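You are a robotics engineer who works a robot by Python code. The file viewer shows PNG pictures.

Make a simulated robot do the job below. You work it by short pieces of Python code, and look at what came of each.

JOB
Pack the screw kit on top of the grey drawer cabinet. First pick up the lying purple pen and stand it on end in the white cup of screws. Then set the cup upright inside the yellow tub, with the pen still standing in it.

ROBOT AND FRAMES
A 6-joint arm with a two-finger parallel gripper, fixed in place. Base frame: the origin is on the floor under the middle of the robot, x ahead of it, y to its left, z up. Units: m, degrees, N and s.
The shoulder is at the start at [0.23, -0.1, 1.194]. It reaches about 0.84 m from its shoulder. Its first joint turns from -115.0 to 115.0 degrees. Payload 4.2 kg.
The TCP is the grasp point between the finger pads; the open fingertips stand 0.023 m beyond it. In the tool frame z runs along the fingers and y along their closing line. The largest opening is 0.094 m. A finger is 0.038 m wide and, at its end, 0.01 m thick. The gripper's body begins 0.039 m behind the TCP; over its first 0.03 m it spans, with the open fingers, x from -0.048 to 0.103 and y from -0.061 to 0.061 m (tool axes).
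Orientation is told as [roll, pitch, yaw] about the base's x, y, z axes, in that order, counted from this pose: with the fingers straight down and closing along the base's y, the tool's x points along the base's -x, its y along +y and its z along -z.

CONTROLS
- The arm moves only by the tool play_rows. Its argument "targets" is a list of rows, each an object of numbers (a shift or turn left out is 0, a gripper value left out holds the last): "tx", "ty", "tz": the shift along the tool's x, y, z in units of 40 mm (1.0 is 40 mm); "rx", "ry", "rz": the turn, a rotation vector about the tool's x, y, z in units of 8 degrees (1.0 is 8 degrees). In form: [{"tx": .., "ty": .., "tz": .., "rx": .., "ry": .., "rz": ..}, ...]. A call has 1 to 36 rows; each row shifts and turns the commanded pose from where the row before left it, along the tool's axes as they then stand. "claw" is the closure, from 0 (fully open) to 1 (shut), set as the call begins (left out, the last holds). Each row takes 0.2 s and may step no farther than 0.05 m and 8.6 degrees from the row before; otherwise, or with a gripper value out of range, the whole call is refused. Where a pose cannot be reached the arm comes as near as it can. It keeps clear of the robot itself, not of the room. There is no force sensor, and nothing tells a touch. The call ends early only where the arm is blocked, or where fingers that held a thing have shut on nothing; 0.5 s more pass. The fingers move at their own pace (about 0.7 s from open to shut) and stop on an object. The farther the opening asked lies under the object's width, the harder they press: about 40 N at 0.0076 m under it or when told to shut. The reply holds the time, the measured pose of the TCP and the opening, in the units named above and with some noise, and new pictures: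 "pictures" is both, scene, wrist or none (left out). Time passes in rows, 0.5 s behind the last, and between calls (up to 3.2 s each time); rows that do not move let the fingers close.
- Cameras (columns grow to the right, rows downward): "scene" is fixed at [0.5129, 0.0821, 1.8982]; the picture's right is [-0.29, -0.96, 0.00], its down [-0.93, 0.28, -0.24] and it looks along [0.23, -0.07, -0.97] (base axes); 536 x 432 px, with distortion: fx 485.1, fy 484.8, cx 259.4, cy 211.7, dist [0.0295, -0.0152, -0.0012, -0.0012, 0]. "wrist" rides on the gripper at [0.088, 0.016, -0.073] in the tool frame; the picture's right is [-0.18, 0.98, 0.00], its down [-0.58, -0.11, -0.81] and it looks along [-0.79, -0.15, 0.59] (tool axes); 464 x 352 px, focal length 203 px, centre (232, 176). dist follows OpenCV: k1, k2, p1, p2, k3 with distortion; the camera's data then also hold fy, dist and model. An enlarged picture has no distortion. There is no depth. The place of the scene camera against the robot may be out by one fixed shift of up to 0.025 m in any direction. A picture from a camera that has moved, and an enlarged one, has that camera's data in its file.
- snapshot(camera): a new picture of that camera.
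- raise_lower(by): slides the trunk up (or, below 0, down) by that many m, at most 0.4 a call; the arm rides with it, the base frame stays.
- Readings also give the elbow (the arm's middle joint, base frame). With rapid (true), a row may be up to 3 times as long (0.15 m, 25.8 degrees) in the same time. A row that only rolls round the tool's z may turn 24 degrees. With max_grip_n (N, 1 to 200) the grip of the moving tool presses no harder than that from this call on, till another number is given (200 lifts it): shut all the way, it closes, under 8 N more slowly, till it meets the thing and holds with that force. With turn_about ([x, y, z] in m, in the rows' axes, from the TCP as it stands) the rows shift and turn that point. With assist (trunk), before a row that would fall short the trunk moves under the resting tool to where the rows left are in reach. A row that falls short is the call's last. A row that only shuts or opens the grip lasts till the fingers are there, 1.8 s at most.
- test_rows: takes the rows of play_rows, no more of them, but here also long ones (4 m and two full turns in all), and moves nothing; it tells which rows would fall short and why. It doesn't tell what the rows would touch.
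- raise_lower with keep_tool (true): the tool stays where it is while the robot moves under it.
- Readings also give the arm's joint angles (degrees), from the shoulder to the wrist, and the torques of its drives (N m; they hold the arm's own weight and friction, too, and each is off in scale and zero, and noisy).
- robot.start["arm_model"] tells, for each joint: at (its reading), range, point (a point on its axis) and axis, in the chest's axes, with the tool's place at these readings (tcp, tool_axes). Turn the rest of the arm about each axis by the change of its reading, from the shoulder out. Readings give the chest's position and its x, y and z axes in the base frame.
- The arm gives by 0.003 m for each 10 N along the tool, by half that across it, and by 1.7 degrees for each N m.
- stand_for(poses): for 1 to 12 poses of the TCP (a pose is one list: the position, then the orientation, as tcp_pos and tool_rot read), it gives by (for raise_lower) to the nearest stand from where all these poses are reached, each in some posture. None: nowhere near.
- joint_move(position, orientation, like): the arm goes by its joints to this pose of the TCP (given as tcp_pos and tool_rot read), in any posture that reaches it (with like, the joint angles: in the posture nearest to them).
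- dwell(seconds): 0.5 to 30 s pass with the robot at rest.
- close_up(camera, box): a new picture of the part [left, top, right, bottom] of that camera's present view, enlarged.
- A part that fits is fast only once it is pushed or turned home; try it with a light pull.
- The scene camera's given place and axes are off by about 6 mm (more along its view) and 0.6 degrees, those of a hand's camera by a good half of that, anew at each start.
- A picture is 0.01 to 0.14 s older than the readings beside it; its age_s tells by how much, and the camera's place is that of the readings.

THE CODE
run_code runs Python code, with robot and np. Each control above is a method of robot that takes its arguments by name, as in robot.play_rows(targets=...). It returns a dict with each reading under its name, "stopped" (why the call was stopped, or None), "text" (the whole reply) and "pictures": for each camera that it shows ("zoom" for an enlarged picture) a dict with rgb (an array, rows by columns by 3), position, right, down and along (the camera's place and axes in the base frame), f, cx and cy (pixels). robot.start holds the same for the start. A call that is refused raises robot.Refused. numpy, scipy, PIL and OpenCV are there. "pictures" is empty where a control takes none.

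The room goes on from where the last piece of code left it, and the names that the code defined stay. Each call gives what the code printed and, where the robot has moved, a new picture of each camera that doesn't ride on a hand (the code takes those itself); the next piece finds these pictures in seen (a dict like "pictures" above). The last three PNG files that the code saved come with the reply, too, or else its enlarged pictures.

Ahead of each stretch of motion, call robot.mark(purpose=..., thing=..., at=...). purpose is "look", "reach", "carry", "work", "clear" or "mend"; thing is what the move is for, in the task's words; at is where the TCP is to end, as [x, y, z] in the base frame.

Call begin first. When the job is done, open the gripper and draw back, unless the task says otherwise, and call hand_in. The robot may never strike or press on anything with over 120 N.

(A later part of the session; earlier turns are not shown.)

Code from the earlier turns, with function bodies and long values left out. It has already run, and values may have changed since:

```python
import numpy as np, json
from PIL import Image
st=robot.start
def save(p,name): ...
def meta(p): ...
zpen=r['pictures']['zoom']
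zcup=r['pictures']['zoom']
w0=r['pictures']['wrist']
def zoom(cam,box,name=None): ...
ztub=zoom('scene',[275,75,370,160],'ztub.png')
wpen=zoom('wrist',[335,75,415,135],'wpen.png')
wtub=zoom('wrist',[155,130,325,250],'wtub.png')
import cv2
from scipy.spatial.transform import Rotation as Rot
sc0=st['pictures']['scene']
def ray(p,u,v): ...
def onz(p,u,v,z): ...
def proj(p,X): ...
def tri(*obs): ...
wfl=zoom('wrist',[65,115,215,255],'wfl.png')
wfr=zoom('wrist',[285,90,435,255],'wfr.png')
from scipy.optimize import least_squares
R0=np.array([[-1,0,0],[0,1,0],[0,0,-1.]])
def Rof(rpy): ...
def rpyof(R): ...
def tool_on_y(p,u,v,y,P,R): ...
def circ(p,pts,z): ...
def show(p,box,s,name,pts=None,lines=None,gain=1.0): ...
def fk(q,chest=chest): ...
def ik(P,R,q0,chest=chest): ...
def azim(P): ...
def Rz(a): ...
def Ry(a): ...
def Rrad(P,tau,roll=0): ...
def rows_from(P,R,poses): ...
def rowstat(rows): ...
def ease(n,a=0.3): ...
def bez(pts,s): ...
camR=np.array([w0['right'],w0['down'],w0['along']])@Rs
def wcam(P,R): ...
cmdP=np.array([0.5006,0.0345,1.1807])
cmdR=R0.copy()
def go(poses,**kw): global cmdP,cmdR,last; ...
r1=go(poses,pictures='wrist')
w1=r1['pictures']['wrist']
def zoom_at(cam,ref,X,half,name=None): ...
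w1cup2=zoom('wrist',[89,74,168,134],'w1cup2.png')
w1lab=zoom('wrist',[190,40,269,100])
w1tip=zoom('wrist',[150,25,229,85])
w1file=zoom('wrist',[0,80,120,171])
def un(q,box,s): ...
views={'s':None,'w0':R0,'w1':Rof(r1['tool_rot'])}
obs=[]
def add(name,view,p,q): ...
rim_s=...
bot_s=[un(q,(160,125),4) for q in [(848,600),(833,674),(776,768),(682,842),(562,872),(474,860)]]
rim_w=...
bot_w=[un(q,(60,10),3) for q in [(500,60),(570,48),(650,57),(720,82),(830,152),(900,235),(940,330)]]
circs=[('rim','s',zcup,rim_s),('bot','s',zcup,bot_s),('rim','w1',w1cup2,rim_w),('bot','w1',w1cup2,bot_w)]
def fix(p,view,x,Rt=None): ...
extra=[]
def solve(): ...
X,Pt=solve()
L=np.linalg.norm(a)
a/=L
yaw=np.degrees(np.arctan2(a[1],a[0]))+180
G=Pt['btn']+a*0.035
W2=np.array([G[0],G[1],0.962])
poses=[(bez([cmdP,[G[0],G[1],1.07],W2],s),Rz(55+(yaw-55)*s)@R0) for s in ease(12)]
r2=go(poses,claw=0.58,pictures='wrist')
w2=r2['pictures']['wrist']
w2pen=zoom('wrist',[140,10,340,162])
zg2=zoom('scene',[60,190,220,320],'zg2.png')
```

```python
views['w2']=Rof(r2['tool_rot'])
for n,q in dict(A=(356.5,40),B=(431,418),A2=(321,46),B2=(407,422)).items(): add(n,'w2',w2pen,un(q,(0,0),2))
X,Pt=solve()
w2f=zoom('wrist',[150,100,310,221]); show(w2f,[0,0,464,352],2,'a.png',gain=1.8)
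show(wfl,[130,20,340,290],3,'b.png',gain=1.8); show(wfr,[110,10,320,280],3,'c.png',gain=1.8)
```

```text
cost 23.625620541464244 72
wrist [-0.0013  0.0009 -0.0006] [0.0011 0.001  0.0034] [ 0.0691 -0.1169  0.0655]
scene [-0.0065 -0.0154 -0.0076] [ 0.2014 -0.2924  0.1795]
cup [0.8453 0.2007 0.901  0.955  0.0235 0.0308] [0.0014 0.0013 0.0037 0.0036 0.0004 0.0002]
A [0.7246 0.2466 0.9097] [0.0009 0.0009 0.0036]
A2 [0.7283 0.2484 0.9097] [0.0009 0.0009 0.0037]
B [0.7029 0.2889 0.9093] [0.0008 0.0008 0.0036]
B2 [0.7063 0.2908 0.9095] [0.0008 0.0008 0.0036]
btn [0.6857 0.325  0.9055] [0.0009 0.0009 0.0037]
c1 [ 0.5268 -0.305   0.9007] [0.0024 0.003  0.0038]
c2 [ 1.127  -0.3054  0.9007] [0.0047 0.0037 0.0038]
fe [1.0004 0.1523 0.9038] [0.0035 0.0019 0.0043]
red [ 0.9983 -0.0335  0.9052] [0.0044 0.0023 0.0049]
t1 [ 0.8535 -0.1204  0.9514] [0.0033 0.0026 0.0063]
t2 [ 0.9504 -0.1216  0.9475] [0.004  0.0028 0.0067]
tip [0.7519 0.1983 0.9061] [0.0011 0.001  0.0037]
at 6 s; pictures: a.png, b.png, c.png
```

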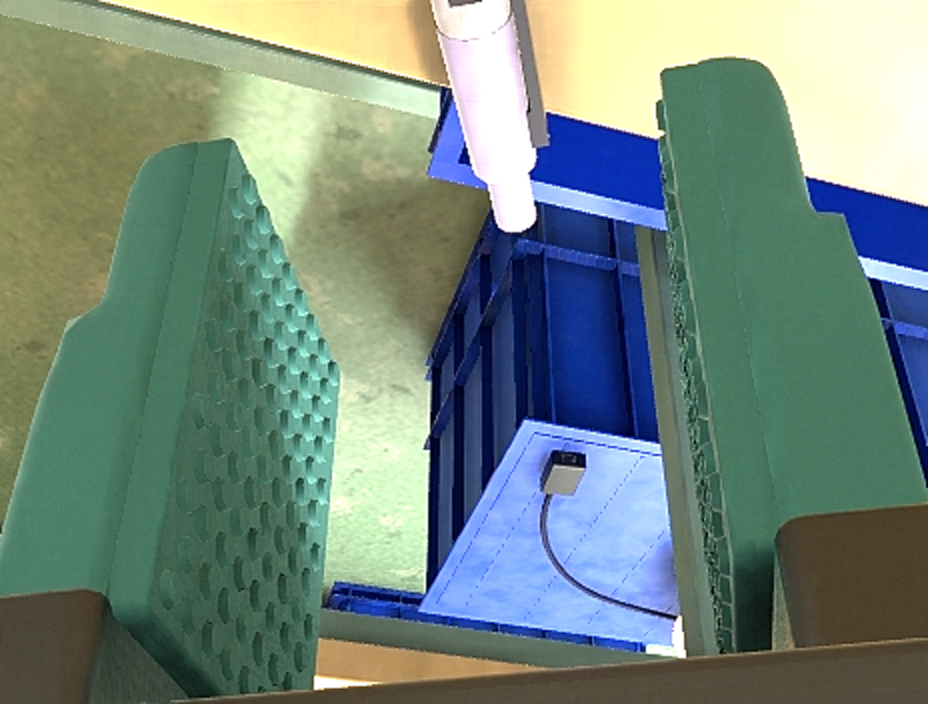

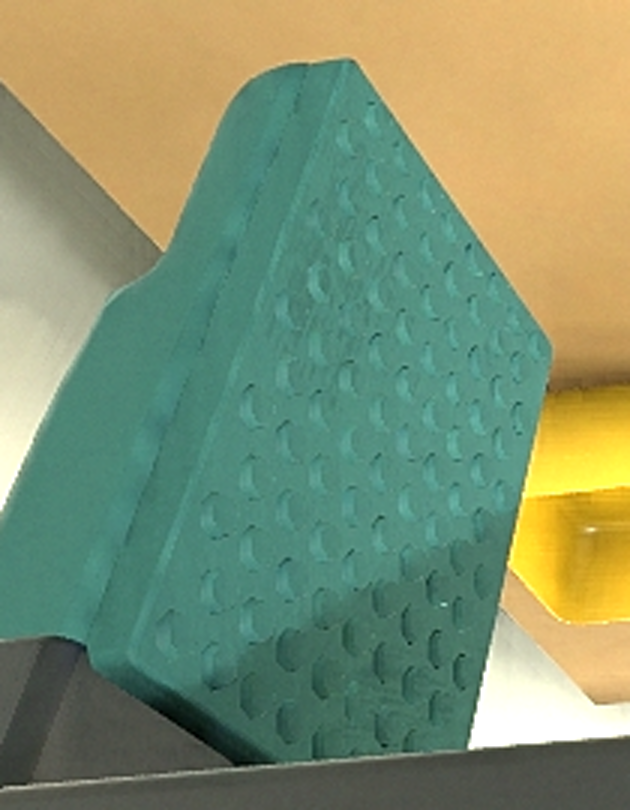

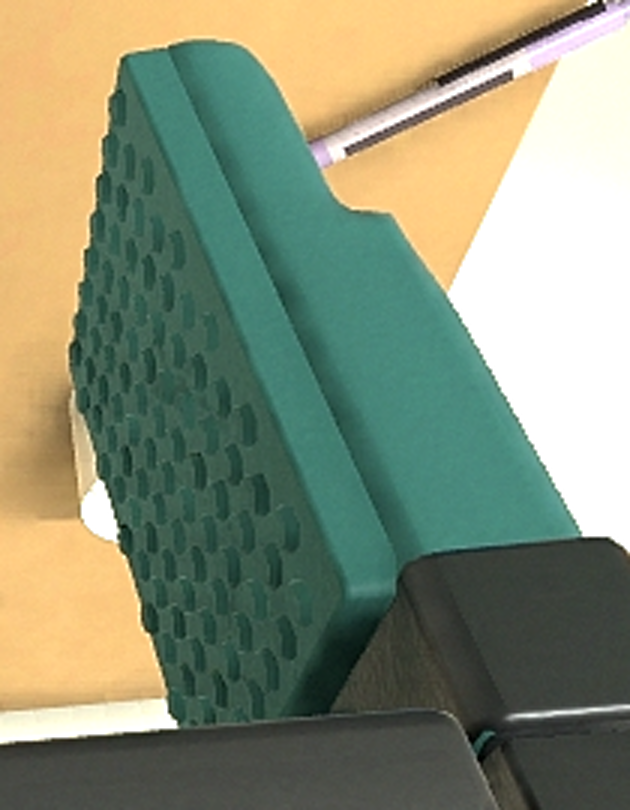

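```python
def toolcam(p,Rt,dy=0,Xf=None):
    p=dict(p); A=np.array([p['right'],p['down'],p['along']])@Rt
    p['right'],p['down'],p['along']=A; p['position']=np.array([.0876,.0165+dy,-.0732]); 
    return fix(p,'w',X,np.eye(3))
print(views['w2'].T@(w2['position']-np.array(r2['tcp_pos'])))
g0,g1=.0941/2,.0396/2
print('L',tri((toolcam(wfl,R0,g0),*un((353,59),(130,20),3)),(toolcam(w2f,views['w2'],g1),*un((232,138),(0,0),2))))
print('Lfar',tri((toolcam(wfl,R0,g0),*un((553,350),(130,20),3)),(toolcam(w2f,views['w2'],g1),*un((340,372),(0,0),2))))
print('R',tri((toolcam(wfr,R0,-g0),*un((123,55),(110,10),3)),(toolcam(w2f,views['w2'],-g1),*un((662,70),(0,0),2))))
print('Rstep',tri((toolcam(wfr,R0,-g0),*un((390,213),(110,10),3)),(toolcam(w2f,views['w2'],-g1),*un((845,214),(0,0),2))))
print('Rbase',tri((toolcam(wfr,R0,-g0),*un((345,590),(110,10),3)),(toolcam(w2f,views['w2'],-g1),*un((733,580),(0,0),2))))
```

```text
[ 0.0872  0.0147 -0.0725]
L (array([ 0.0166, -0.0001,  0.018 ]), [0.0002, 0.0002])
Lfar (array([-0.0195,  0.0005,  0.0172]), [0.0005, 0.0005])
R (array([0.0165, 0.0021, 0.0188]), [0.0, 0.0])
Rstep (array([ 0.0166,  0.0146, -0.0033]), [0.0, 0.0])
Rbase (array([ 0.0175,  0.0015, -0.0347]), [0.0011, 0.0011])
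at 6 s; pictures: none, as the robot has not moved
```

```python
extra.append(lambda x,Pt:(x[:3]-[.0002,-.0001,.0034])/[.0008,.0008,.0012])
X,Pt=solve()
a=Pt['tip']-Pt['btn']; L=np.linalg.norm(a); a/=L; yaw=np.degrees(np.arctan2(a[1],a[0]))+180
Rg=Rz(yaw)@R0
G=Pt['btn']+a*0.034+Rg[:,1]*0.001; G[2]=X[14]+0.023+0.001; print(G,yaw,L)
robot.mark(purpose='reach',thing='purple pen',at=G.tolist())
P0=cmdP.copy()
r3=go([(P0+(G-P0)*s,Rg) for s in ease(5,.4)],pictures='wrist'); w3=r3['pictures']['wrist']; save(w3,'w3.png')
w3f=zoom('wrist',[130,50,330,202]); show(w3f,[0,0,464,352],2,'a.png',gain=1.2)
```

```text
cost 26.564217997199346 75
wrist [-0.0003  0.0003  0.003 ] [0.0006 0.0006 0.0011] [ 0.0626 -0.2408  0.0899]
scene [-0.0074 -0.0162 -0.0088] [ 0.208  -0.3474  0.1391]
cup [0.8464 0.2002 0.897  0.9511 0.0235 0.0309] [0.0012 0.001  0.0017 0.0016 0.0004 0.0002]
A [0.7254 0.2463 0.9057] [0.0006 0.0007 0.0016]
A2 [0.7291 0.2482 0.9057] [0.0007 0.0007 0.0017]
B [0.7036 0.2887 0.9054] [0.0006 0.0007 0.0015]
B2 [0.707  0.2906 0.9055] [0.0006 0.0007 0.0015]
btn [0.6864 0.325  0.9015] [0.0007 0.0008 0.0017]
c1 [ 0.5267 -0.3066  0.8966] [0.0021 0.0028 0.002 ]
c2 [ 1.1292 -0.3078  0.8968] [0.0044 0.0029 0.002 ]
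fe [1.0018 0.1517 0.9001] [0.0034 0.0015 0.0029]
red [ 0.9995 -0.0347  0.9019] [0.0043 0.0019 0.0037]
t1 [ 0.8543 -0.1219  0.9478] [0.0032 0.0023 0.0054]
t2 [ 0.9514 -0.1231  0.9441] [0.0039 0.0025 0.0059]
tip [0.7528 0.1979 0.9021] [0.0009 0.0008 0.0018]
[0.7013 0.2944 0.921 ] 117.57283954658978 0.14333006844809867
rows (5, np.float64(0.0137), np.float64(0.05))
clock: 7.0
tcp_pos: [0.7002, 0.2961, 0.9225]
tool_rot: [0.1, 0.0, 117.6]
finger_gap: 0.0396
joint angles: [-40.0, 73.7, 0.0, 53.3, 0.0, 53.1, -77.6]
joint torques: [-0.6, -27.11, 1.26, -7.21, 0.03, -0.08, -0.22]
elbow: [0.4948, 0.1224, 1.2587]
joints allow a turn about the tool's z of: [250.0, -90.0]
trunk travel left (down, up): [-0.789, 0.201]
chest position: [0.2296, -0.0006, 1.1929]
chest axes: [[1.0, 0.0, -0.0001], [0.0, 1.0, 0.0], [0.0001, 0.0, 1.0]]
stopped None cmd [0.7013 0.2944 0.921 ] [  0.     0.   117.57]
at 7 s; pictures: scene, w3.png, a.png
```

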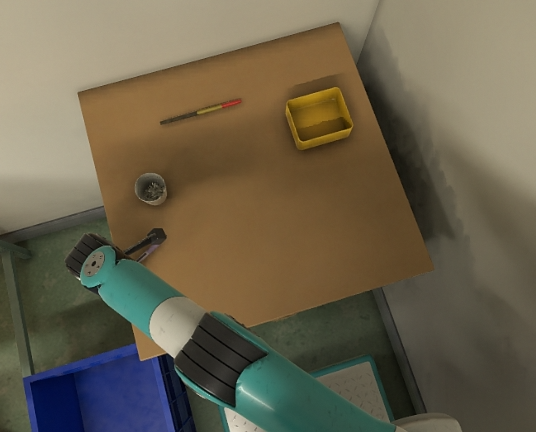

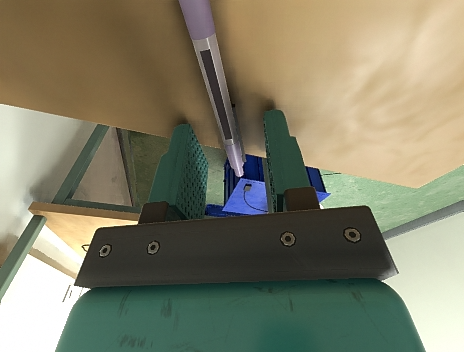

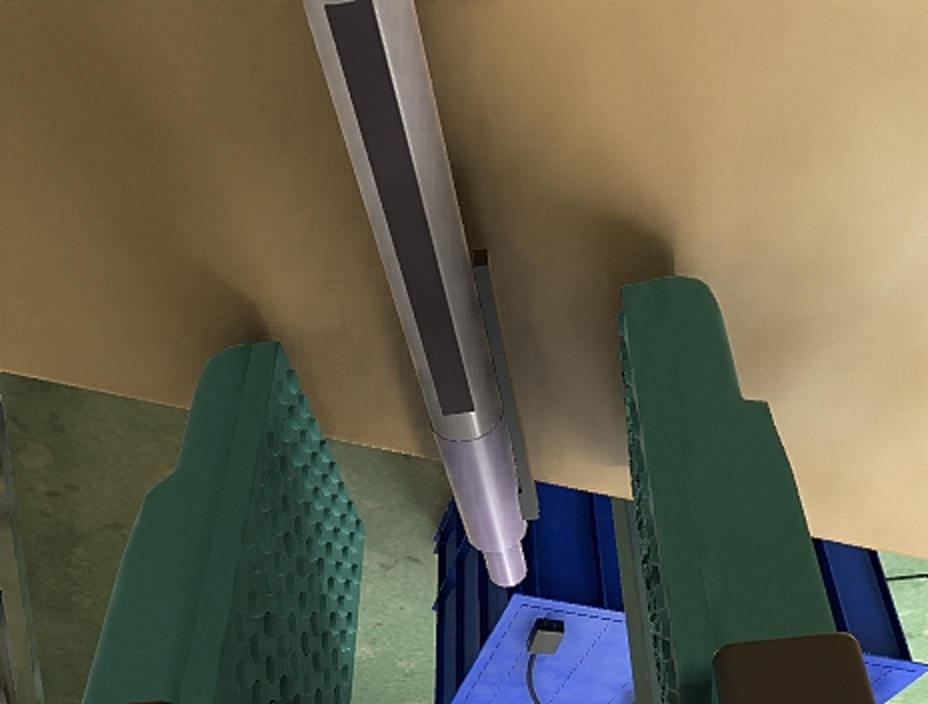

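```python
views['w3']=Rof(r3['tool_rot'])
for w_,r_ in [(w0,st),(w1,r1),(w2,r2),(w3,r3)]:
    print(w_['position']-Rof(r_['tool_rot'])@[.088,.016,-.073], r_['tcp_pos'], fk(r_['joint angles'])[0])
o3=dict(B=(473,411),A2=(325,5),B2=(443,416))
for n,q in o3.items(): add(n,'w3',w3f,un(q,(0,0),2))
X,Pt=solve(); print(X[18:42].reshape(-1,6)[:,:3])
tc=toolcam(w3f,views['w3'])
for z in (0.013,0.015,0.017,0.019):
    A_,B_=onz(tc,*un(o3['A2'],(0,0),2),z),onz(tc,*un(o3['B2'],(0,0),2),z); print(z,A_,B_,np.linalg.norm(A_-B_),np.linalg.norm(Pt['A2']-Pt['B2']))
```

```text
[0.5016 0.0357 1.1813] [0.5003, 0.0343, 1.1809] [0.501  0.0347 1.1805]
[0.6675 0.24   1.1336] [0.6681, 0.2392, 1.1335] [0.6671 0.2398 1.1334]
[0.7024 0.2946 0.9618] [0.7016, 0.2933, 0.9623] [0.7026 0.2935 0.9623]
[0.6996 0.2958 0.9214] [0.7002, 0.2961, 0.9225] [0.7009 0.2948 0.9216]
cost 34.07152282737594 81
wrist [-0.0002  0.0001  0.0029] [0.0006 0.0006 0.0011] [ 0.0012 -0.2002  0.1495]
scene [-0.0067 -0.0159 -0.0102] [ 0.2084 -0.2839  0.0552]
cup [0.8456 0.1997 0.8974 0.9514 0.0235 0.0308] [0.0011 0.0009 0.0016 0.0015 0.0004 0.0001]
A [0.7249 0.2459 0.9061] [0.0006 0.0006 0.0015]
A2 [0.7285 0.2477 0.9062] [0.0006 0.0007 0.0016]
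B [0.7032 0.2883 0.9058] [0.0006 0.0006 0.0014]
B2 [0.7066 0.2901 0.9059] [0.0006 0.0006 0.0014]
btn [0.6861 0.3245 0.9019] [0.0007 0.0007 0.0016]
c1 [ 0.5257 -0.3056  0.8971] [0.0021 0.0026 0.0019]
c2 [ 1.1265 -0.3074  0.8971] [0.0043 0.0028 0.0019]
fe [1.0005 0.1511 0.9002] [0.0033 0.0014 0.0028]
red [ 0.9979 -0.035   0.9021] [0.0042 0.0019 0.0036]
t1 [ 0.853  -0.1217  0.9479] [0.0031 0.0022 0.0053]
t2 [ 0.9499 -0.123   0.9441] [0.0038 0.0023 0.0058]
tip [0.7521 0.1976 0.9025] [0.0008 0.0007 0.0017]
[[ 0.     -0.0001  0.    ]
 [ 0.      0.0001  0.    ]
 [-0.0007 -0.0002 -0.    ]
 [ 0.0006  0.0002 -0.    ]]
0.013 [ 0.0562 -0.0017  0.013 ] [ 0.0098 -0.002   0.013 ] 0.04642417163204186 0.04775138837372798
0.015 [ 0.0555 -0.0021  0.015 ] [ 0.0079 -0.0024  0.015 ] 0.047539231764043746 0.04775138837372798
0.017 [ 0.0547 -0.0025  0.017 ] [ 0.006  -0.0028  0.017 ] 0.04865429189604563 0.04775138837372798
0.019 [ 0.054 -0.003  0.019] [ 0.0042 -0.0033  0.019 ] 0.04976935202804752 0.04775138837372798
at 7 s; pictures: none, as the robot has not moved
```

```python
r4=go([(cmdP,cmdR)],claw=1.0,max_grip_n=14,pictures='wrist'); w4=r4['pictures']['wrist']; save(w4,'w4.png')
w4f=zoom('wrist',[120,30,340,197]); show(w4f,[0,0,464,352],2,'a.png',gain=1.2)
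```

```text
rows (1, np.float64(0.0), np.float64(0.0))
clock: 9.4
tcp_pos: [0.7006, 0.2961, 0.922]
tool_rot: [0.1, 0.0, 117.6]
finger_gap: 0.0107
joint angles: [-40.0, 73.8, 0.0, 53.1, 0.0, 53.2, -77.6]
joint torques: [-0.84, -26.36, 1.29, -7.59, 0.1, 0.02, -0.21]
elbow: [0.4975, 0.1206, 1.2573]
joints allow a turn about the tool's z of: [250.0, -90.0]
trunk travel left (down, up): [-0.789, 0.201]
chest position: [0.2296, -0.0006, 1.1929]
chest axes: [[1.0, 0.0, -0.0001], [0.0, 1.0, 0.0], [0.0001, 0.0, 1.0]]
stopped None cmd [0.7013 0.2944 0.921 ] [  0.     0.   117.57]
at 9 s; pictures: scene, w4.png, a.png
```

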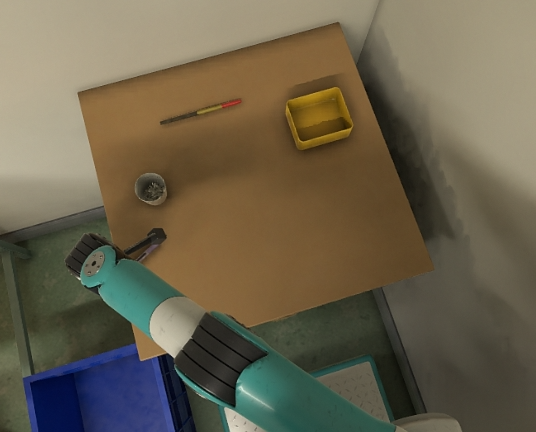

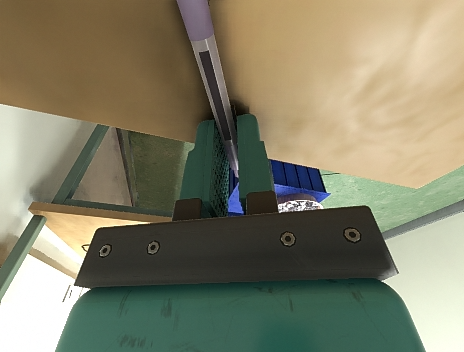

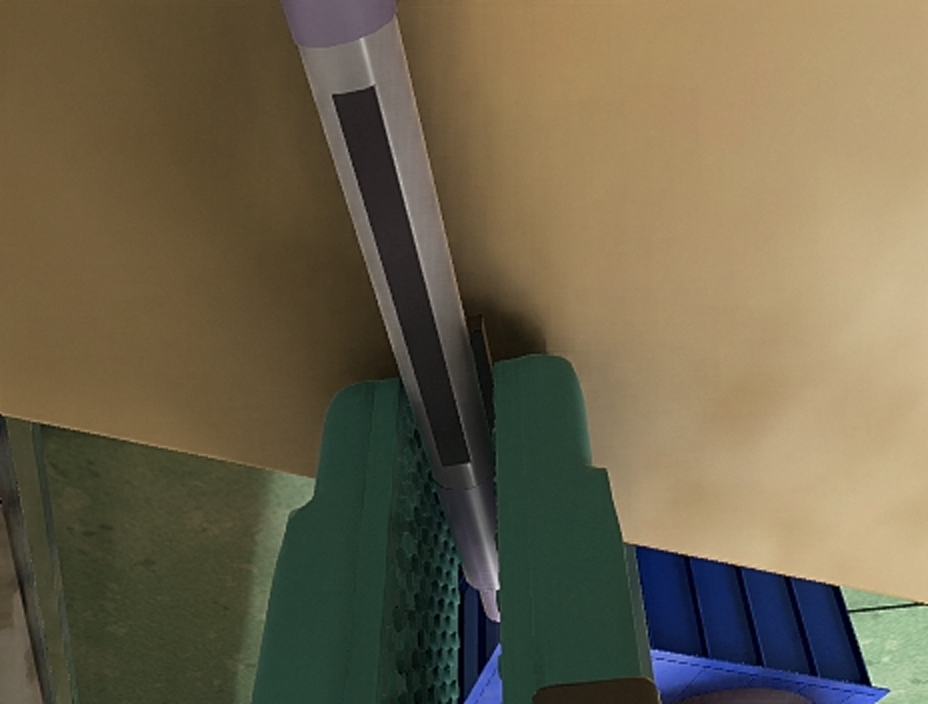

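```python
zs=fix(zcup,'s',X); ws=fix(w1cup2,'w1',X)
for qs,qw in [((490,318),(533,512)),((441,343),(585,530)),((552,328),(497,463))]:
    print(tri((zs,*un(qs,(160,125),4)),(ws,*un(qw,(60,10),3))))
C=X[12:14].copy(); zt=X[14]; zr=X[15]
for q in [(420,355),(455,410),(520,455),(570,495),(640,520),(710,535),(762,548)]:
    o,d=ray(ws,*un(q,(60,10),3)); ts=np.linspace(.3,.5,2000); Pp=o+ts[:,None]*d
    rr=np.linalg.norm(Pp[:,:2]-C,axis=1)-(0.0225+(Pp[:,2]-zt)*0.135-0.001)
    i=np.where(rr<0)[0][-1]; print(q,(Pp[i]-[*C,zt]).round(4))
tc=toolcam(w4f,views['w3'])
for z in (0.015,0.016):
    A_=(onz(tc,*un((332,94),(0,0),2),z)+onz(tc,*un((375,86),(0,0),2),z))/2; B_=(onz(tc,*un((441,466),(0,0),2),z)+onz(tc,*un((470,462),(0,0),2),z))/2
    print(A_,B_,np.linalg.norm(A_-B_))
print('tip-A',np.linalg.norm((Pt['tip']-(Pt['A']+Pt['A2'])/2)[:2]))
tipT=np.array([.1106,-.001,.0192])
def pose_for_tip(T,tau):
    P=T.copy()
    for _ in range(6): R=Rrad(P,tau); P=T-R@tipT
    return P,R
u=np.array([np.cos(np.radians(azim(C))),np.sin(np.radians(azim(C))),0])
Tpre=np.array([*C,zr+0.015])+u*0.010
Ppre,Rpre=pose_for_tip(Tpre,79); print(Ppre,rpyof(Rpre))
P0=cmdP.copy(); roll0=yaw-azim(P0)
def sm(s,a,b): t=np.clip((s-a)/(b-a),0,1); return t*t*(3-2*t)
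N=28; poses=[]; q=np.array(r4['joint angles'])
for i,s in enumerate(ease(N,.25)):
    t=(i+1)/N
    P=bez([P0,P0+[0,0,.13],Ppre+[-.05,.01,.06],Ppre],s)
    R=Rrad(P,79*sm(t,.2,1),roll0*(1-sm(t,.1,.85))); poses.append((P,R))
    q,e=ik(P,R,q); T=P+R@tipT
    print(i,P.round(3),'tip',T.round(3),round(np.linalg.norm(T[:2]-C),3),q,e)
rows=rows_from(cmdP,cmdR,poses); print(rowstat(rows)); print(robot.test_rows(targets=rows)['text'])
```

```text
(array([0.8688, 0.1988, 0.9078]), [0.0, 0.0])
(array([0.8681, 0.2034, 0.9069]), [0.0001, 0.0001])
(array([0.8668, 0.1942, 0.9067]), [0.0001, 0.0001])
(420, 355) [ 0.0168 -0.0149  0.0071]
(455, 410) [ 0.02   -0.0103  0.0075]
(520, 455) [ 0.0219 -0.004   0.0059]
(570, 495) [0.0223 0.0011 0.0066]
(640, 520) [0.021  0.0072 0.0058]
(710, 535) [0.0182 0.0128 0.0055]
(762, 548) [0.0148 0.0168 0.007 ]
[ 0.055  -0.0006  0.015 ] [ 0.0074 -0.001   0.015 ] 0.04765490904130954
[ 0.0547 -0.0008  0.016 ] [ 0.0065 -0.0012  0.016 ] 0.04821379574597787
tip-A 0.05542065113467606
[0.8562 0.206  1.0786] [ -0.     -79.      26.0797]
0 [0.701 0.294 0.922] tip [0.753 0.197 0.903] 0.092 [-39.9  73.5  -0.   53.5  -0.   52.9 -77.6] 0.0
1 [0.701 0.294 0.926] tip [0.753 0.197 0.907] 0.092 [-39.9  73.    0.   53.8  -0.   53.1 -77.6] 0.0
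2 [0.702 0.294 0.933] tip [0.754 0.197 0.914] 0.092 [-39.9  72.3  -0.   54.2  -0.   53.5 -77.6] 0.0
3 [0.702 0.294 0.942] tip [0.753 0.195 0.923] 0.093 [-39.8  71.2   0.   54.7  -0.   54.1 -76.9] 0.0
4 [0.703 0.293 0.953] tip [0.751 0.193 0.934] 0.095 [-39.7  70.    0.   55.1  -0.   54.9 -75.2] 0.0
5 [0.706 0.291 0.967] tip [0.748 0.189 0.947] 0.098 [-39.5  68.6   0.   55.5  -0.   55.9 -72.8] 0.0
6 [0.709 0.289 0.982] tip [0.746 0.184 0.962] 0.101 [-39.1  66.6  -0.   56.6  -0.   55.9 -69.5] 0.0
7 [0.714 0.285 0.998] tip [0.743 0.179 0.977] 0.105 [-38.5  64.3  -0.   58.5  -0.   54.7 -65.7] 0.0
8 [0.72  0.281 1.013] tip [0.74  0.173 0.989] 0.109 [-37.9  61.8   0.   60.9  -0.   52.4 -61.3] 0.0
9 [0.727 0.276 1.026] tip [0.737 0.168 0.999] 0.113 [-37.2  59.3   0.   63.7  -0.   49.  -56.5] 0.0
10 [0.734 0.271 1.039] tip [0.735 0.164 1.007] 0.116 [-36.4  56.8  -0.   66.8  -0.   44.8 -51.4] 0.0
11 [0.742 0.266 1.051] tip [0.733 0.161 1.012] 0.119 [-35.5  54.4  -0.   70.   -0.   39.9 -46. ] 0.0
12 [0.751 0.26  1.062] tip [0.733 0.159 1.015] 0.119 [-34.7  52.3  -0.   73.2  -0.   34.3 -40.5] 0.0
13 [0.76  0.254 1.071] tip [0.734 0.16  1.016] 0.118 [-33.8  50.4   0.   76.3  -0.   28.3 -34.9] 0.0
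14 [0.769 0.248 1.079] tip [0.738 0.162 1.015] 0.114 [-32.9  48.9   0.   79.3  -0.   21.8 -29.5] 0.0
15 [0.779 0.242 1.086] tip [0.743 0.165 1.012] 0.108 [-31.9  47.8   0.   82.   -0.   14.9 -24.2] 0.0
16 [0.789 0.236 1.091] tip [0.751 0.17  1.009] 0.099 [-31.1  47.2   0.   84.3  -0.    7.9 -19.1] 0.0
17 [0.799 0.231 1.095] tip [0.761 0.175 1.005] 0.088 [-30.2  47.    0.   86.3  -0.    0.8 -14.5] 0.0
18 [0.808 0.225 1.097] tip [0.772 0.181 1.001] 0.076 [-29.4  47.4   0.   87.8  -0.   -6.1 -10.3] 0.0
19 [0.818 0.22  1.098] tip [0.785 0.186 0.996] 0.062 [-28.6  48.2   0.   88.7  -0.  -12.9  -6.7] 0.0
20 [0.827 0.216 1.097] tip [0.798 0.191 0.991] 0.048 [-27.9  49.5  -0.   89.1  -0.  -19.3  -3.8] 0.0
21 [0.836 0.212 1.094] tip [0.812 0.195 0.986] 0.034 [-27.3  51.1  -0.   89.1  -0.  -25.3  -1.6] 0.0
22 [0.842 0.21  1.091] tip [0.824 0.199 0.981] 0.022 [-26.9  52.9   0.   88.8  -0.  -30.6  -0.3] 0.0
23 [0.848 0.208 1.087] tip [0.834 0.2   0.976] 0.011 [-26.6  54.5  -0.   88.4  -0.  -35.3   0. ] 0.0
24 [0.851 0.207 1.084] tip [0.843 0.202 0.972] 0.003 [-26.3  56.    0.   87.9  -0.  -39.    0. ] 0.0
25 [0.854 0.206 1.081] tip [0.849 0.203 0.969] 0.005 [-26.2  57.2   0.   87.4  -0.  -41.8   0. ] 0.0
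26 [0.856 0.206 1.079] tip [0.853 0.204 0.967] 0.009 [-26.1  58.    0.   87.   -0.  -43.5   0. ] 0.0
27 [0.856 0.206 1.079] tip [0.855 0.204 0.966] 0.01 [-26.1  58.2  -0.   86.9  -0.  -44.1   0. ] 0.0
(28, np.float64(0.0168), np.float64(8.07))
every row is in reach
at 9 s; pictures: scene
```

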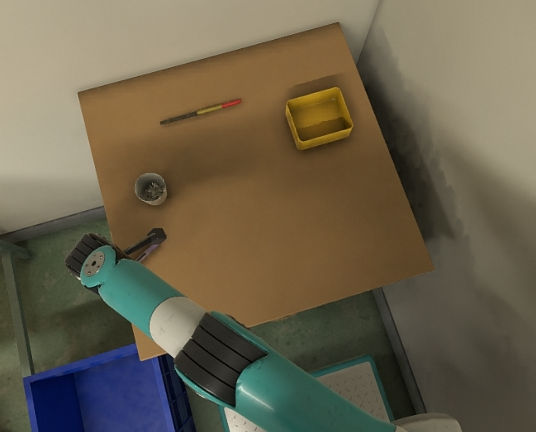

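```python
zz=fix(zg2,'s',X)
for q in [(297,109),(329,109),(344,141),(320,166),(289,164),(275,135)]:
    print((views['w2'].T@(onz(zz,*q,0.9623+0.08)-np.array([.702,.294,.9622]))).round(4))
robot.mark(purpose='carry',thing='purple pen',at=[float(Ppre[0]+.005),float(Ppre[1]+.003),1.017])
r5=go(poses,pictures='wrist'); w5=r5['pictures']['wrist']; save(w5,'w5.png')
w5f=zoom('wrist',[120,0,340,167]); show(w5f,[0,0,464,352],2,'a.png',gain=1.2)
zg5=zoom('scene',[70,120,210,233],'zg5.png')
```

```text
[ 0.1015  0.0008 -0.0801]
[ 0.1138  0.0128 -0.0801]
[ 0.1079  0.0315 -0.0802]
[ 0.0898  0.0328 -0.0802]
[ 0.0787  0.0204 -0.0801]
[ 0.0837  0.0033 -0.0801]
rows (28, np.float64(0.0168), np.float64(8.07))
clock: 15.2
tcp_pos: [0.8565, 0.2068, 1.0795]
tool_rot: [0.0, -78.8, 25.9]
finger_gap: 0.0107
joint angles: [-26.3, 58.2, 0.0, 86.9, 0.5, -43.9, 0.4]
joint torques: [-0.43, -24.92, 1.25, -7.42, -0.04, -1.07, -0.2]
elbow: [0.5134, 0.0398, 1.3493]
joints allow a turn about the tool's z of: [170.0, -170.0]
trunk travel left (down, up): [-0.789, 0.201]
chest position: [0.2296, -0.0006, 1.1929]
chest axes: [[1.0, 0.0, 0.0], [0.0, 1.0, 0.0], [0.0, 0.0, 1.0]]
stopped None cmd [0.8562 0.206  1.0786] [ -0.   -79.    26.08]
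at 15 s; pictures: scene, w5.png, a.png, zg5.png
```

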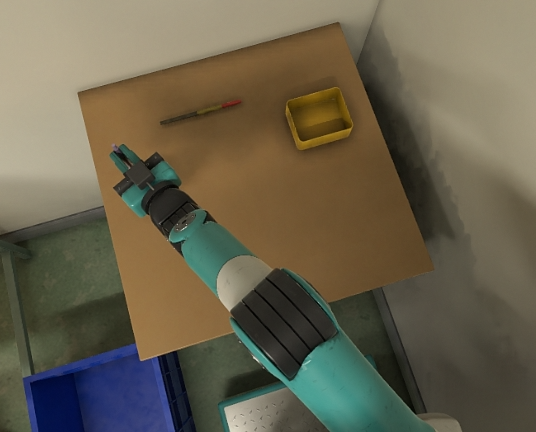

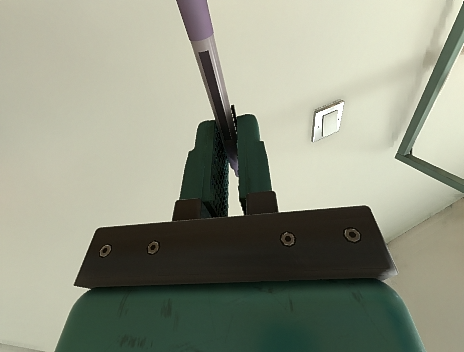

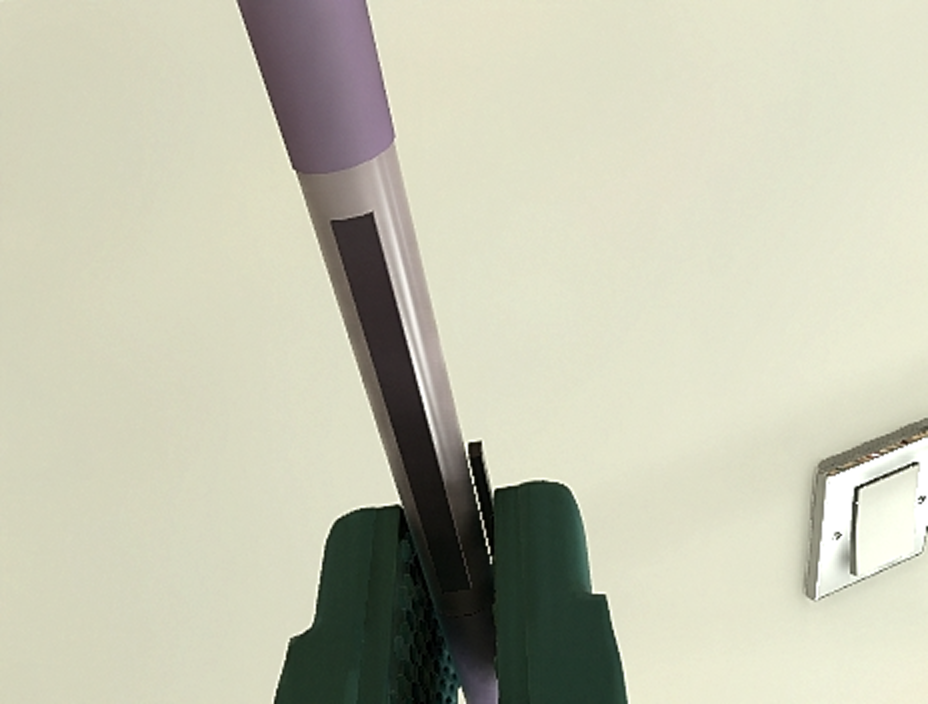

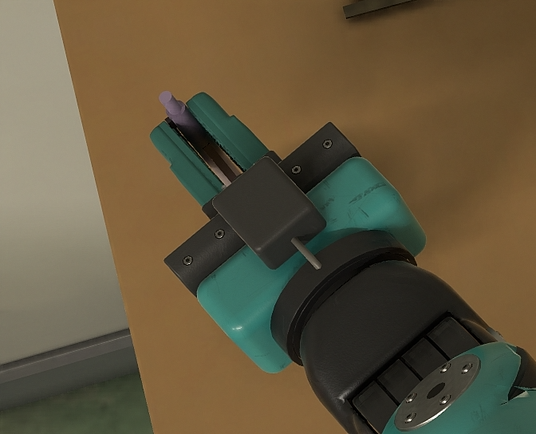

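```python
def meas(r): return np.array(r['tcp_pos']),Rof(r['tool_rot'])
Pm,Rm=meas(r5); b=Pm+Rm@[-.0327,-.001,.0192]
err=onz(fix(zg5,'s',X),166,97,b[2])-b; print('button err',err)
assert np.linalg.norm(err)<0.003
T1=np.array([*C,zt+0.010])+u*0.0140
P1,R1=pose_for_tip(T1,79); P0=cmdP.copy()
robot.mark(purpose='carry',thing='purple pen',at=P1.tolist())
r6=go([(P0+(P1-P0)*s,Rrad(P0+(P1-P0)*s,79)) for s in ease(8,.4)],pictures='wrist'); w6=r6['pictures']['wrist']; save(w6,'w6.png')
w6f=zoom('wrist',[120,0,340,167]); show(w6f,[0,0,464,352],2,'a.png',gain=1.2)
zg6=zoom('scene',[90,130,200,219],'zg6.png')
```

```text
button err [0.0001 0.0025 0.    ]
rows (8, np.float64(0.0122), np.float64(0.0))
clock: 17.1
tcp_pos: [0.8607, 0.2093, 1.0197]
tool_rot: [-0.2, -78.7, 26.0]
finger_gap: 0.0107
joint angles: [-26.2, 66.5, 0.0, 82.2, 0.5, -47.4, 0.4]
joint torques: [-1.07, -25.5, 1.25, -6.68, 0.14, -1.24, -0.13]
elbow: [0.5346, 0.0476, 1.2993]
joints allow a turn about the tool's z of: [170.0, -170.0]
trunk travel left (down, up): [-0.789, 0.201]
chest position: [0.2296, -0.0006, 1.1929]
chest axes: [[1.0, 0.0, -0.0001], [0.0, 1.0, 0.0], [0.0001, 0.0, 1.0]]
stopped None cmd [0.8597 0.2077 1.0196] [  0.   -79.    26.08]
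at 17 s; pictures: scene, w6.png, a.png, zg6.png
```

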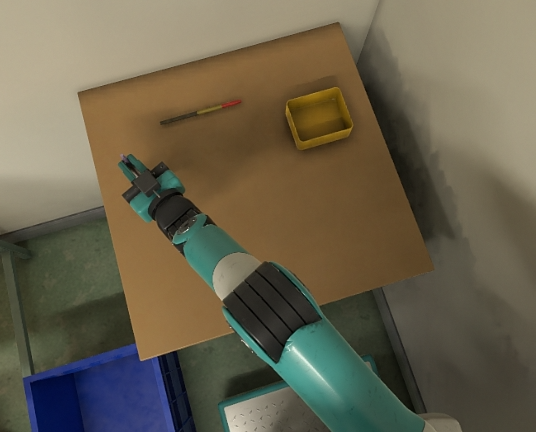

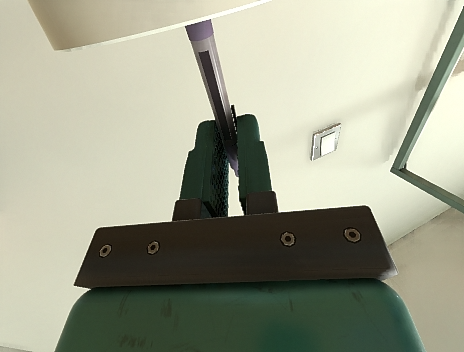

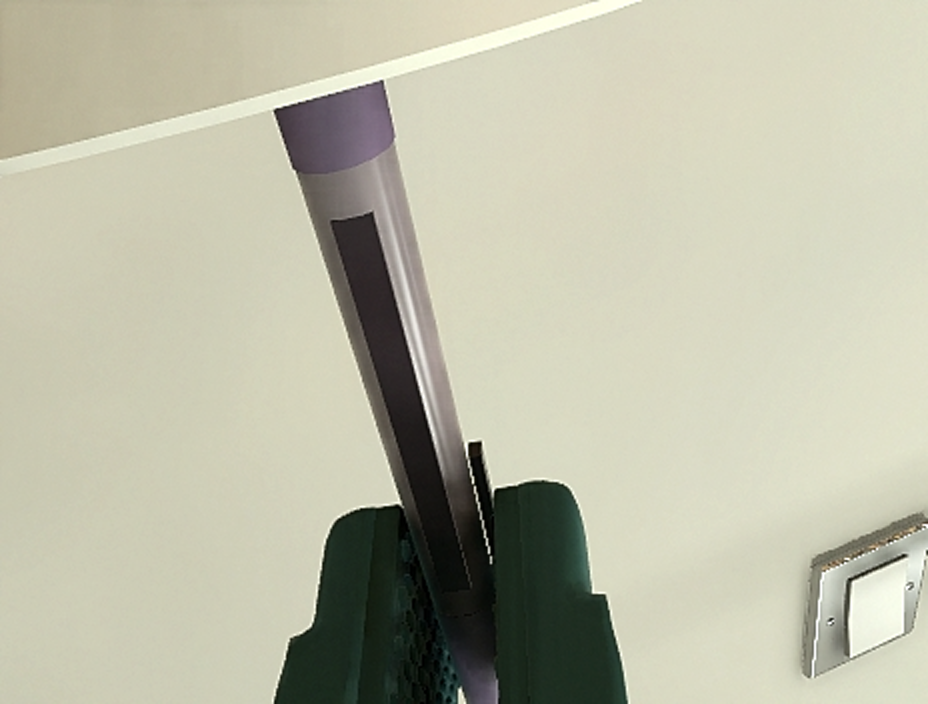

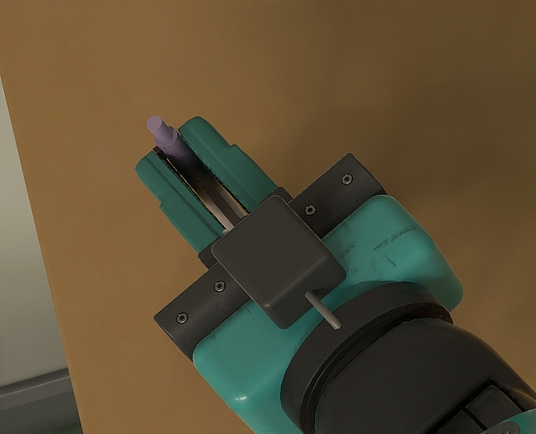

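```python
th=np.linspace(0,2*np.pi,60)
def ring(c,r,z): return np.c_[c[0]+r*np.cos(th),c[1]+r*np.sin(th),np.full(60,z)]
Pm,Rm=meas(r6); wf=fix(w6,'w',X,Rm)
show(w6,[0,0,320,100],3,'b.png',lines=[proj(wf,ring(C,X[17],zr))])
b=Pm+Rm@[-.0327,-.001,.0192]; print('button err',onz(fix(zg6,'s',X),154.5,123,b[2])-b)
P0=cmdP.copy(); P1=P0+[0,0,-.003]
r7=go([(P0+(P1-P0)*s,cmdR) for s in (.5,1)],pictures='wrist'); w7=r7['pictures']['wrist']
w7f=zoom('wrist',[120,0,340,167]); show(w7f,[0,0,464,352],2,'a.png',gain=1.2)
def shift(a,b,box=(140,70,210,130)):
    g=lambda p:cv2.cvtColor(np.asarray(p['rgb']).astype(np.uint8),cv2.COLOR_RGB2GRAY).astype(np.float32)
    M=np.array([[1,0,box[0]],[0,1,box[1]]],np.float32)
    cc,M=cv2.findTransformECC(g(a)[box[1]:box[3],box[0]:box[2]].copy(),g(b),M,cv2.MOTION_TRANSLATION)
    return round(cc,3),M[:,2]-box[:2]
print(shift(w6f,w7f,(150,95,215,150)))
```

```text
button err [0.0011 0.0016 0.    ]
rows (2, np.float64(0.0015), np.float64(0.0))
clock: 17.9
tcp_pos: [0.8611, 0.2093, 1.0168]
tool_rot: [-0.2, -78.7, 26.0]
finger_gap: 0.0107
joint angles: [-26.2, 66.9, 0.0, 81.7, 0.4, -47.4, 0.3]
joint torques: [-0.6, -25.1, 1.22, -6.98, -0.06, -1.14, -0.22]
elbow: [0.5334, 0.0475, 1.296]
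joints allow a turn about the tool's z of: [170.0, -170.0]
trunk travel left (down, up): [-0.789, 0.201]
chest position: [0.2296, -0.0006, 1.1929]
chest axes: [[1.0, 0.0, -0.0001], [0.0, 1.0, 0.0], [0.0001, 0.0, 1.0]]
stopped None cmd [0.8597 0.2077 1.0166] [  0.   -79.    26.08]
(0.96, array([2.6592, 9.0995]))
at 18 s; pictures: scene, b.png, a.png
```

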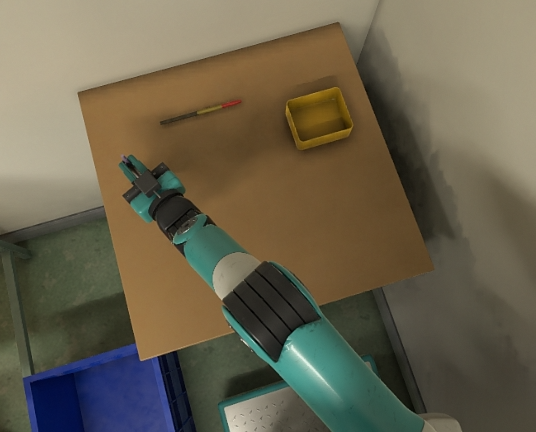

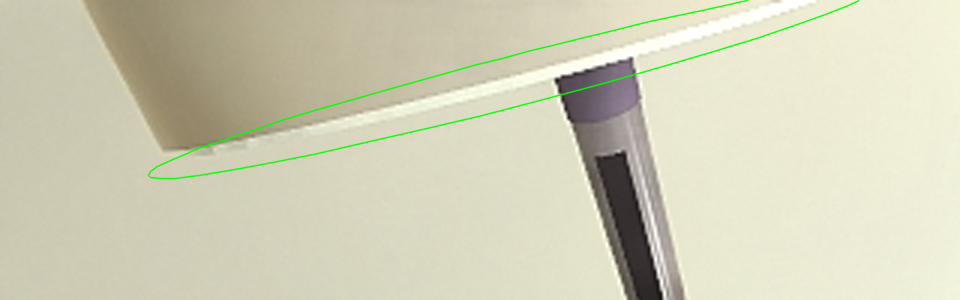

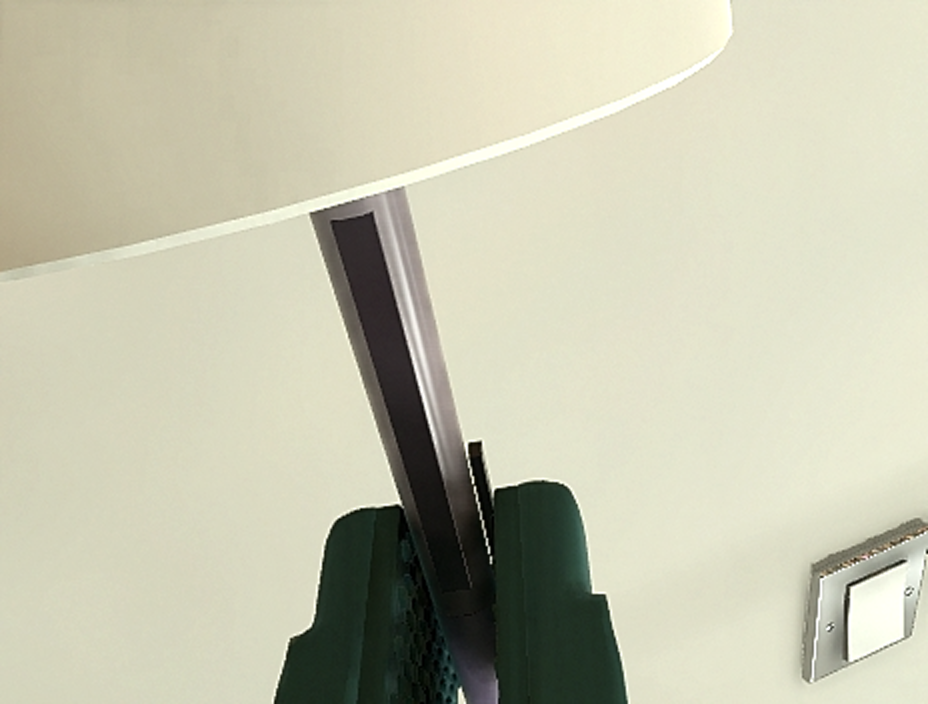

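```python
P0=cmdP.copy(); P1=P0+[0,0,-.003]
r8=go([(P0+(P1-P0)*s,cmdR) for s in (.5,1)],pictures='wrist'); w8=r8['pictures']['wrist']
w8f=zoom('wrist',[120,0,340,167]); show(w8f,[0,0,464,352],2,'a.png',gain=1.2)
print(shift(w7f,w8f,(205,212,250,238)))
out=[]
for w_,r_ in [(w7,r7),(w8,r8)]:
    Pm,Rm=meas(r_); wf=fix(w_,'w',X,Rm)
    show(w_,[0,0,320,100],3,'b.png',lines=[proj(wf,ring(C,X[17],zr-.0012))]); out.append(np.array(Image.open('b.png')))
Image.fromarray(np.vstack(out)).save('b.png')
```

```text
rows (2, np.float64(0.0015), np.float64(0.0))
clock: 18.7
tcp_pos: [0.8615, 0.2091, 1.0136]
tool_rot: [-0.2, -78.8, 26.0]
finger_gap: 0.0107
joint angles: [-26.2, 67.2, 0.0, 81.6, 0.4, -47.6, 0.4]
joint torques: [-1.3, -24.98, 1.24, -6.39, 0.11, -1.23, -0.12]
elbow: [0.531, 0.049, 1.2961]
joints allow a turn about the tool's z of: [170.0, -170.0]
trunk travel left (down, up): [-0.789, 0.201]
chest position: [0.2295, -0.0006, 1.1929]
chest axes: [[1.0, 0.0, 0.0], [0.0, 1.0, 0.0], [0.0, 0.0, 1.0]]
stopped None cmd [0.8597 0.2077 1.0136] [  0.   -79.    26.08]
(1.0, array([ 0.0048, -0.0206]))
at 19 s; pictures: scene, a.png, b.png
```

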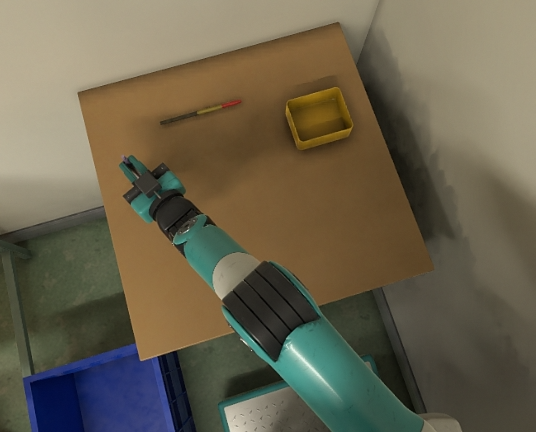

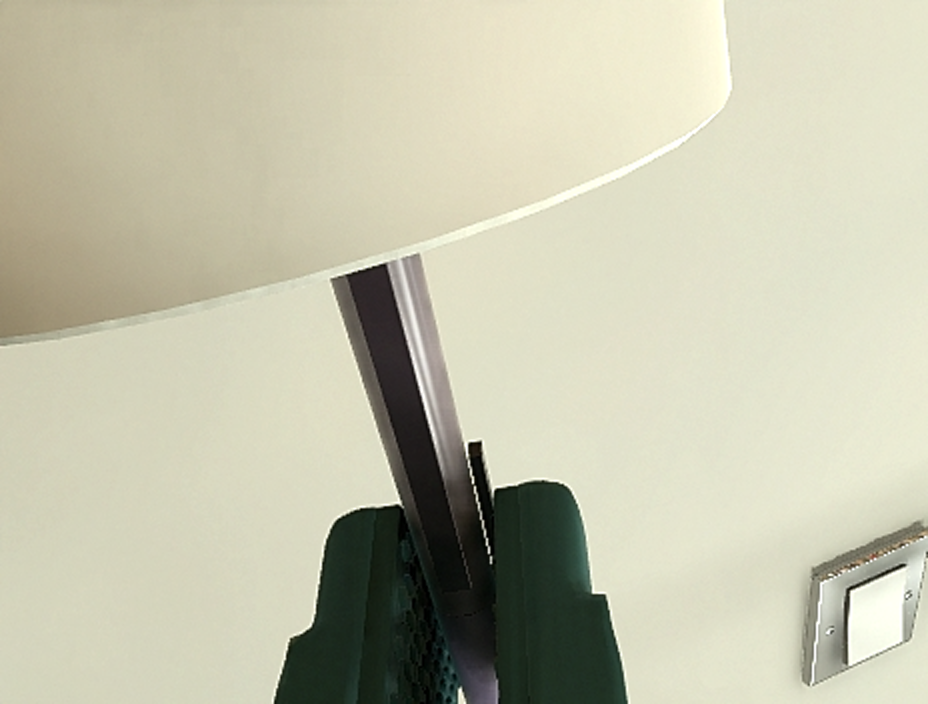

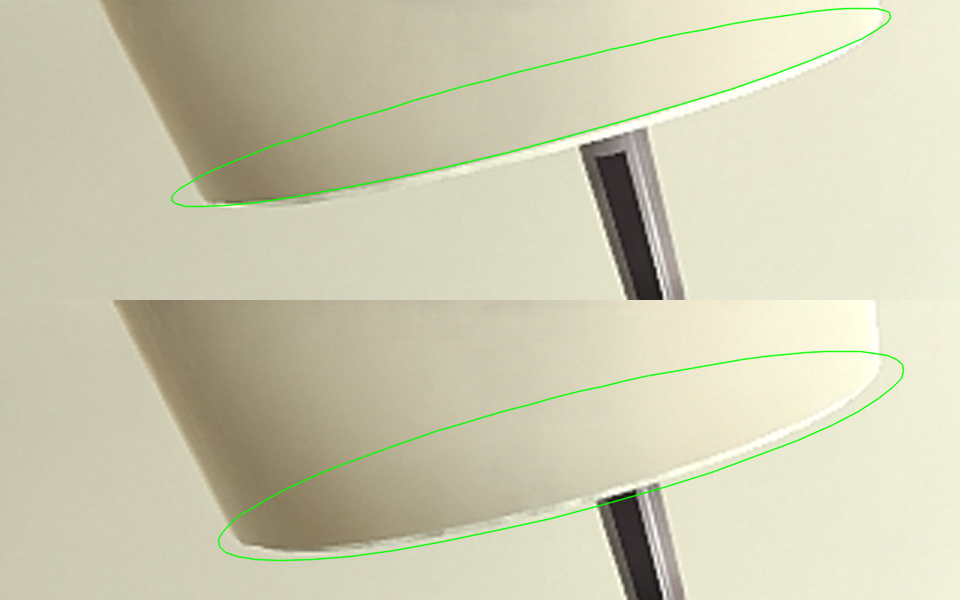

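```python
w8l=zoom('wrist',[20,0,180,121]); show(w8l,[0,0,464,352],2,'a.png')
from scipy.spatial import ConvexHull
Rm=Rof([-.2,-78.75,26.0])
def rimfit(P,ends,mids,rad):
    def cam(p):
        p=dict(p); A=camR@Rm.T; p['right'],p['down'],p['along']=A; p['position']=P+Rm@[.0876,.0165,-.0732]; return fix(p,'w',X,Rm)
    def f(c):
        r=[]
        for p,q in ends:
            o,d=ray(cam(p),*q); n=np.linalg.norm(d[:2]); h=d[:2]/n; v=c[:2]-o[:2]
            r.append(abs(h[0]*v[1]-h[1]*v[0])-rad)
        for p,q in mids:
            o,d=ray(cam(p),*q); n=np.linalg.norm(d[:2]); h=d[:2]/n; v=c[:2]-o[:2]
            t=h@v-np.sqrt(max(rad**2-(h[0]*v[1]-h[1]*v[0])**2,0)); r.append(o[2]+d[2]/n*t-c[2])
        return np.array(r)*1000
    c=least_squares(f,[*C,zr],x_scale=.001).x; T=P+Rm@tipT; d=T-c
    print(c,'tip rel rim centre: radial %.4f lateral %.4f z %.4f'%(d@u,d@[-u[1],u[0],0],d[2]))
for rad in (.0308,.030):
    rimfit(np.array([.861,.209,1.0167]),[(w7,un((208,202),(0,0),3)),(w7f,un((733,28),(0,0),2))],[(w7f,un((405,187),(0,0),2)),(w7f,un((0,281),(0,0),2))],rad)
    rimfit(np.array([.861,.209,1.0137]),[(w8,un((243,245),(0,0),3)),(w8f,un((732,85),(0,0),2))],[(w8f,un((420,254),(0,0),2)),(w8f,un((0,346),(0,0),2))],rad)
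```

```text
[0.848  0.2008 0.9512] tip rel rim centre: radial 0.0125 lateral 0.0007 z -0.0467
[0.8485 0.2011 0.9509] tip rel rim centre: radial 0.0120 lateral 0.0006 z -0.0494
[0.8462 0.2004 0.951 ] tip rel rim centre: radial 0.0144 lateral 0.0002 z -0.0466
[0.8466 0.2007 0.9507] tip rel rim centre: radial 0.0138 lateral 0.0001 z -0.0492
at 19 s; pictures: a.png
```

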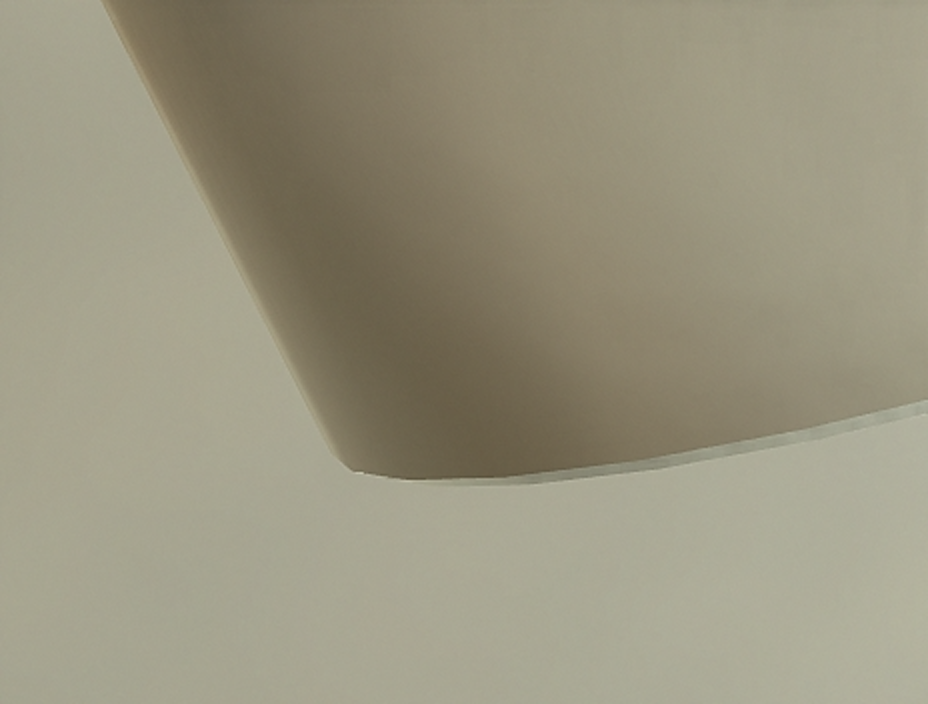

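```python
P0=cmdP.copy(); P1=P0+cmdR[:,0]*.0025
r9=go([(P0+(P1-P0)*s,cmdR) for s in (.5,1)],pictures='wrist'); w9=r9['pictures']['wrist']
w9f=zoom('wrist',[120,0,340,167]); show(w9f,[0,0,464,352],2,'a.png',gain=1.2)
print(shift(w8f,w9f,(205,212,250,238)))
w9l=zoom('wrist',[20,0,180,121]); show(w9l,[0,0,464,352],2,'b.png')
```

```text
rows (2, np.float64(0.0013), np.float64(0.0))
clock: 19.6
tcp_pos: [0.8604, 0.2092, 1.0118]
tool_rot: [-0.4, -78.8, 26.3]
finger_gap: 0.0107
joint angles: [-26.3, 67.5, 0.0, 81.6, 0.6, -47.9, 0.5]
joint torques: [-1.37, -23.49, 1.25, -5.67, -0.02, -0.9, -0.13]
elbow: [0.5336, 0.0486, 1.2962]
joints allow a turn about the tool's z of: [170.0, -170.0]
trunk travel left (down, up): [-0.789, 0.201]
chest position: [0.2295, -0.0006, 1.1929]
chest axes: [[1.0, 0.0, 0.0], [0.0, 1.0, 0.0], [0.0, 0.0, 1.0]]
stopped None cmd [0.8593 0.2075 1.0112] [  0.   -79.    26.08]
(1.0, array([-0.0258, -0.0076]))
at 20 s; pictures: scene, a.png, b.png
```

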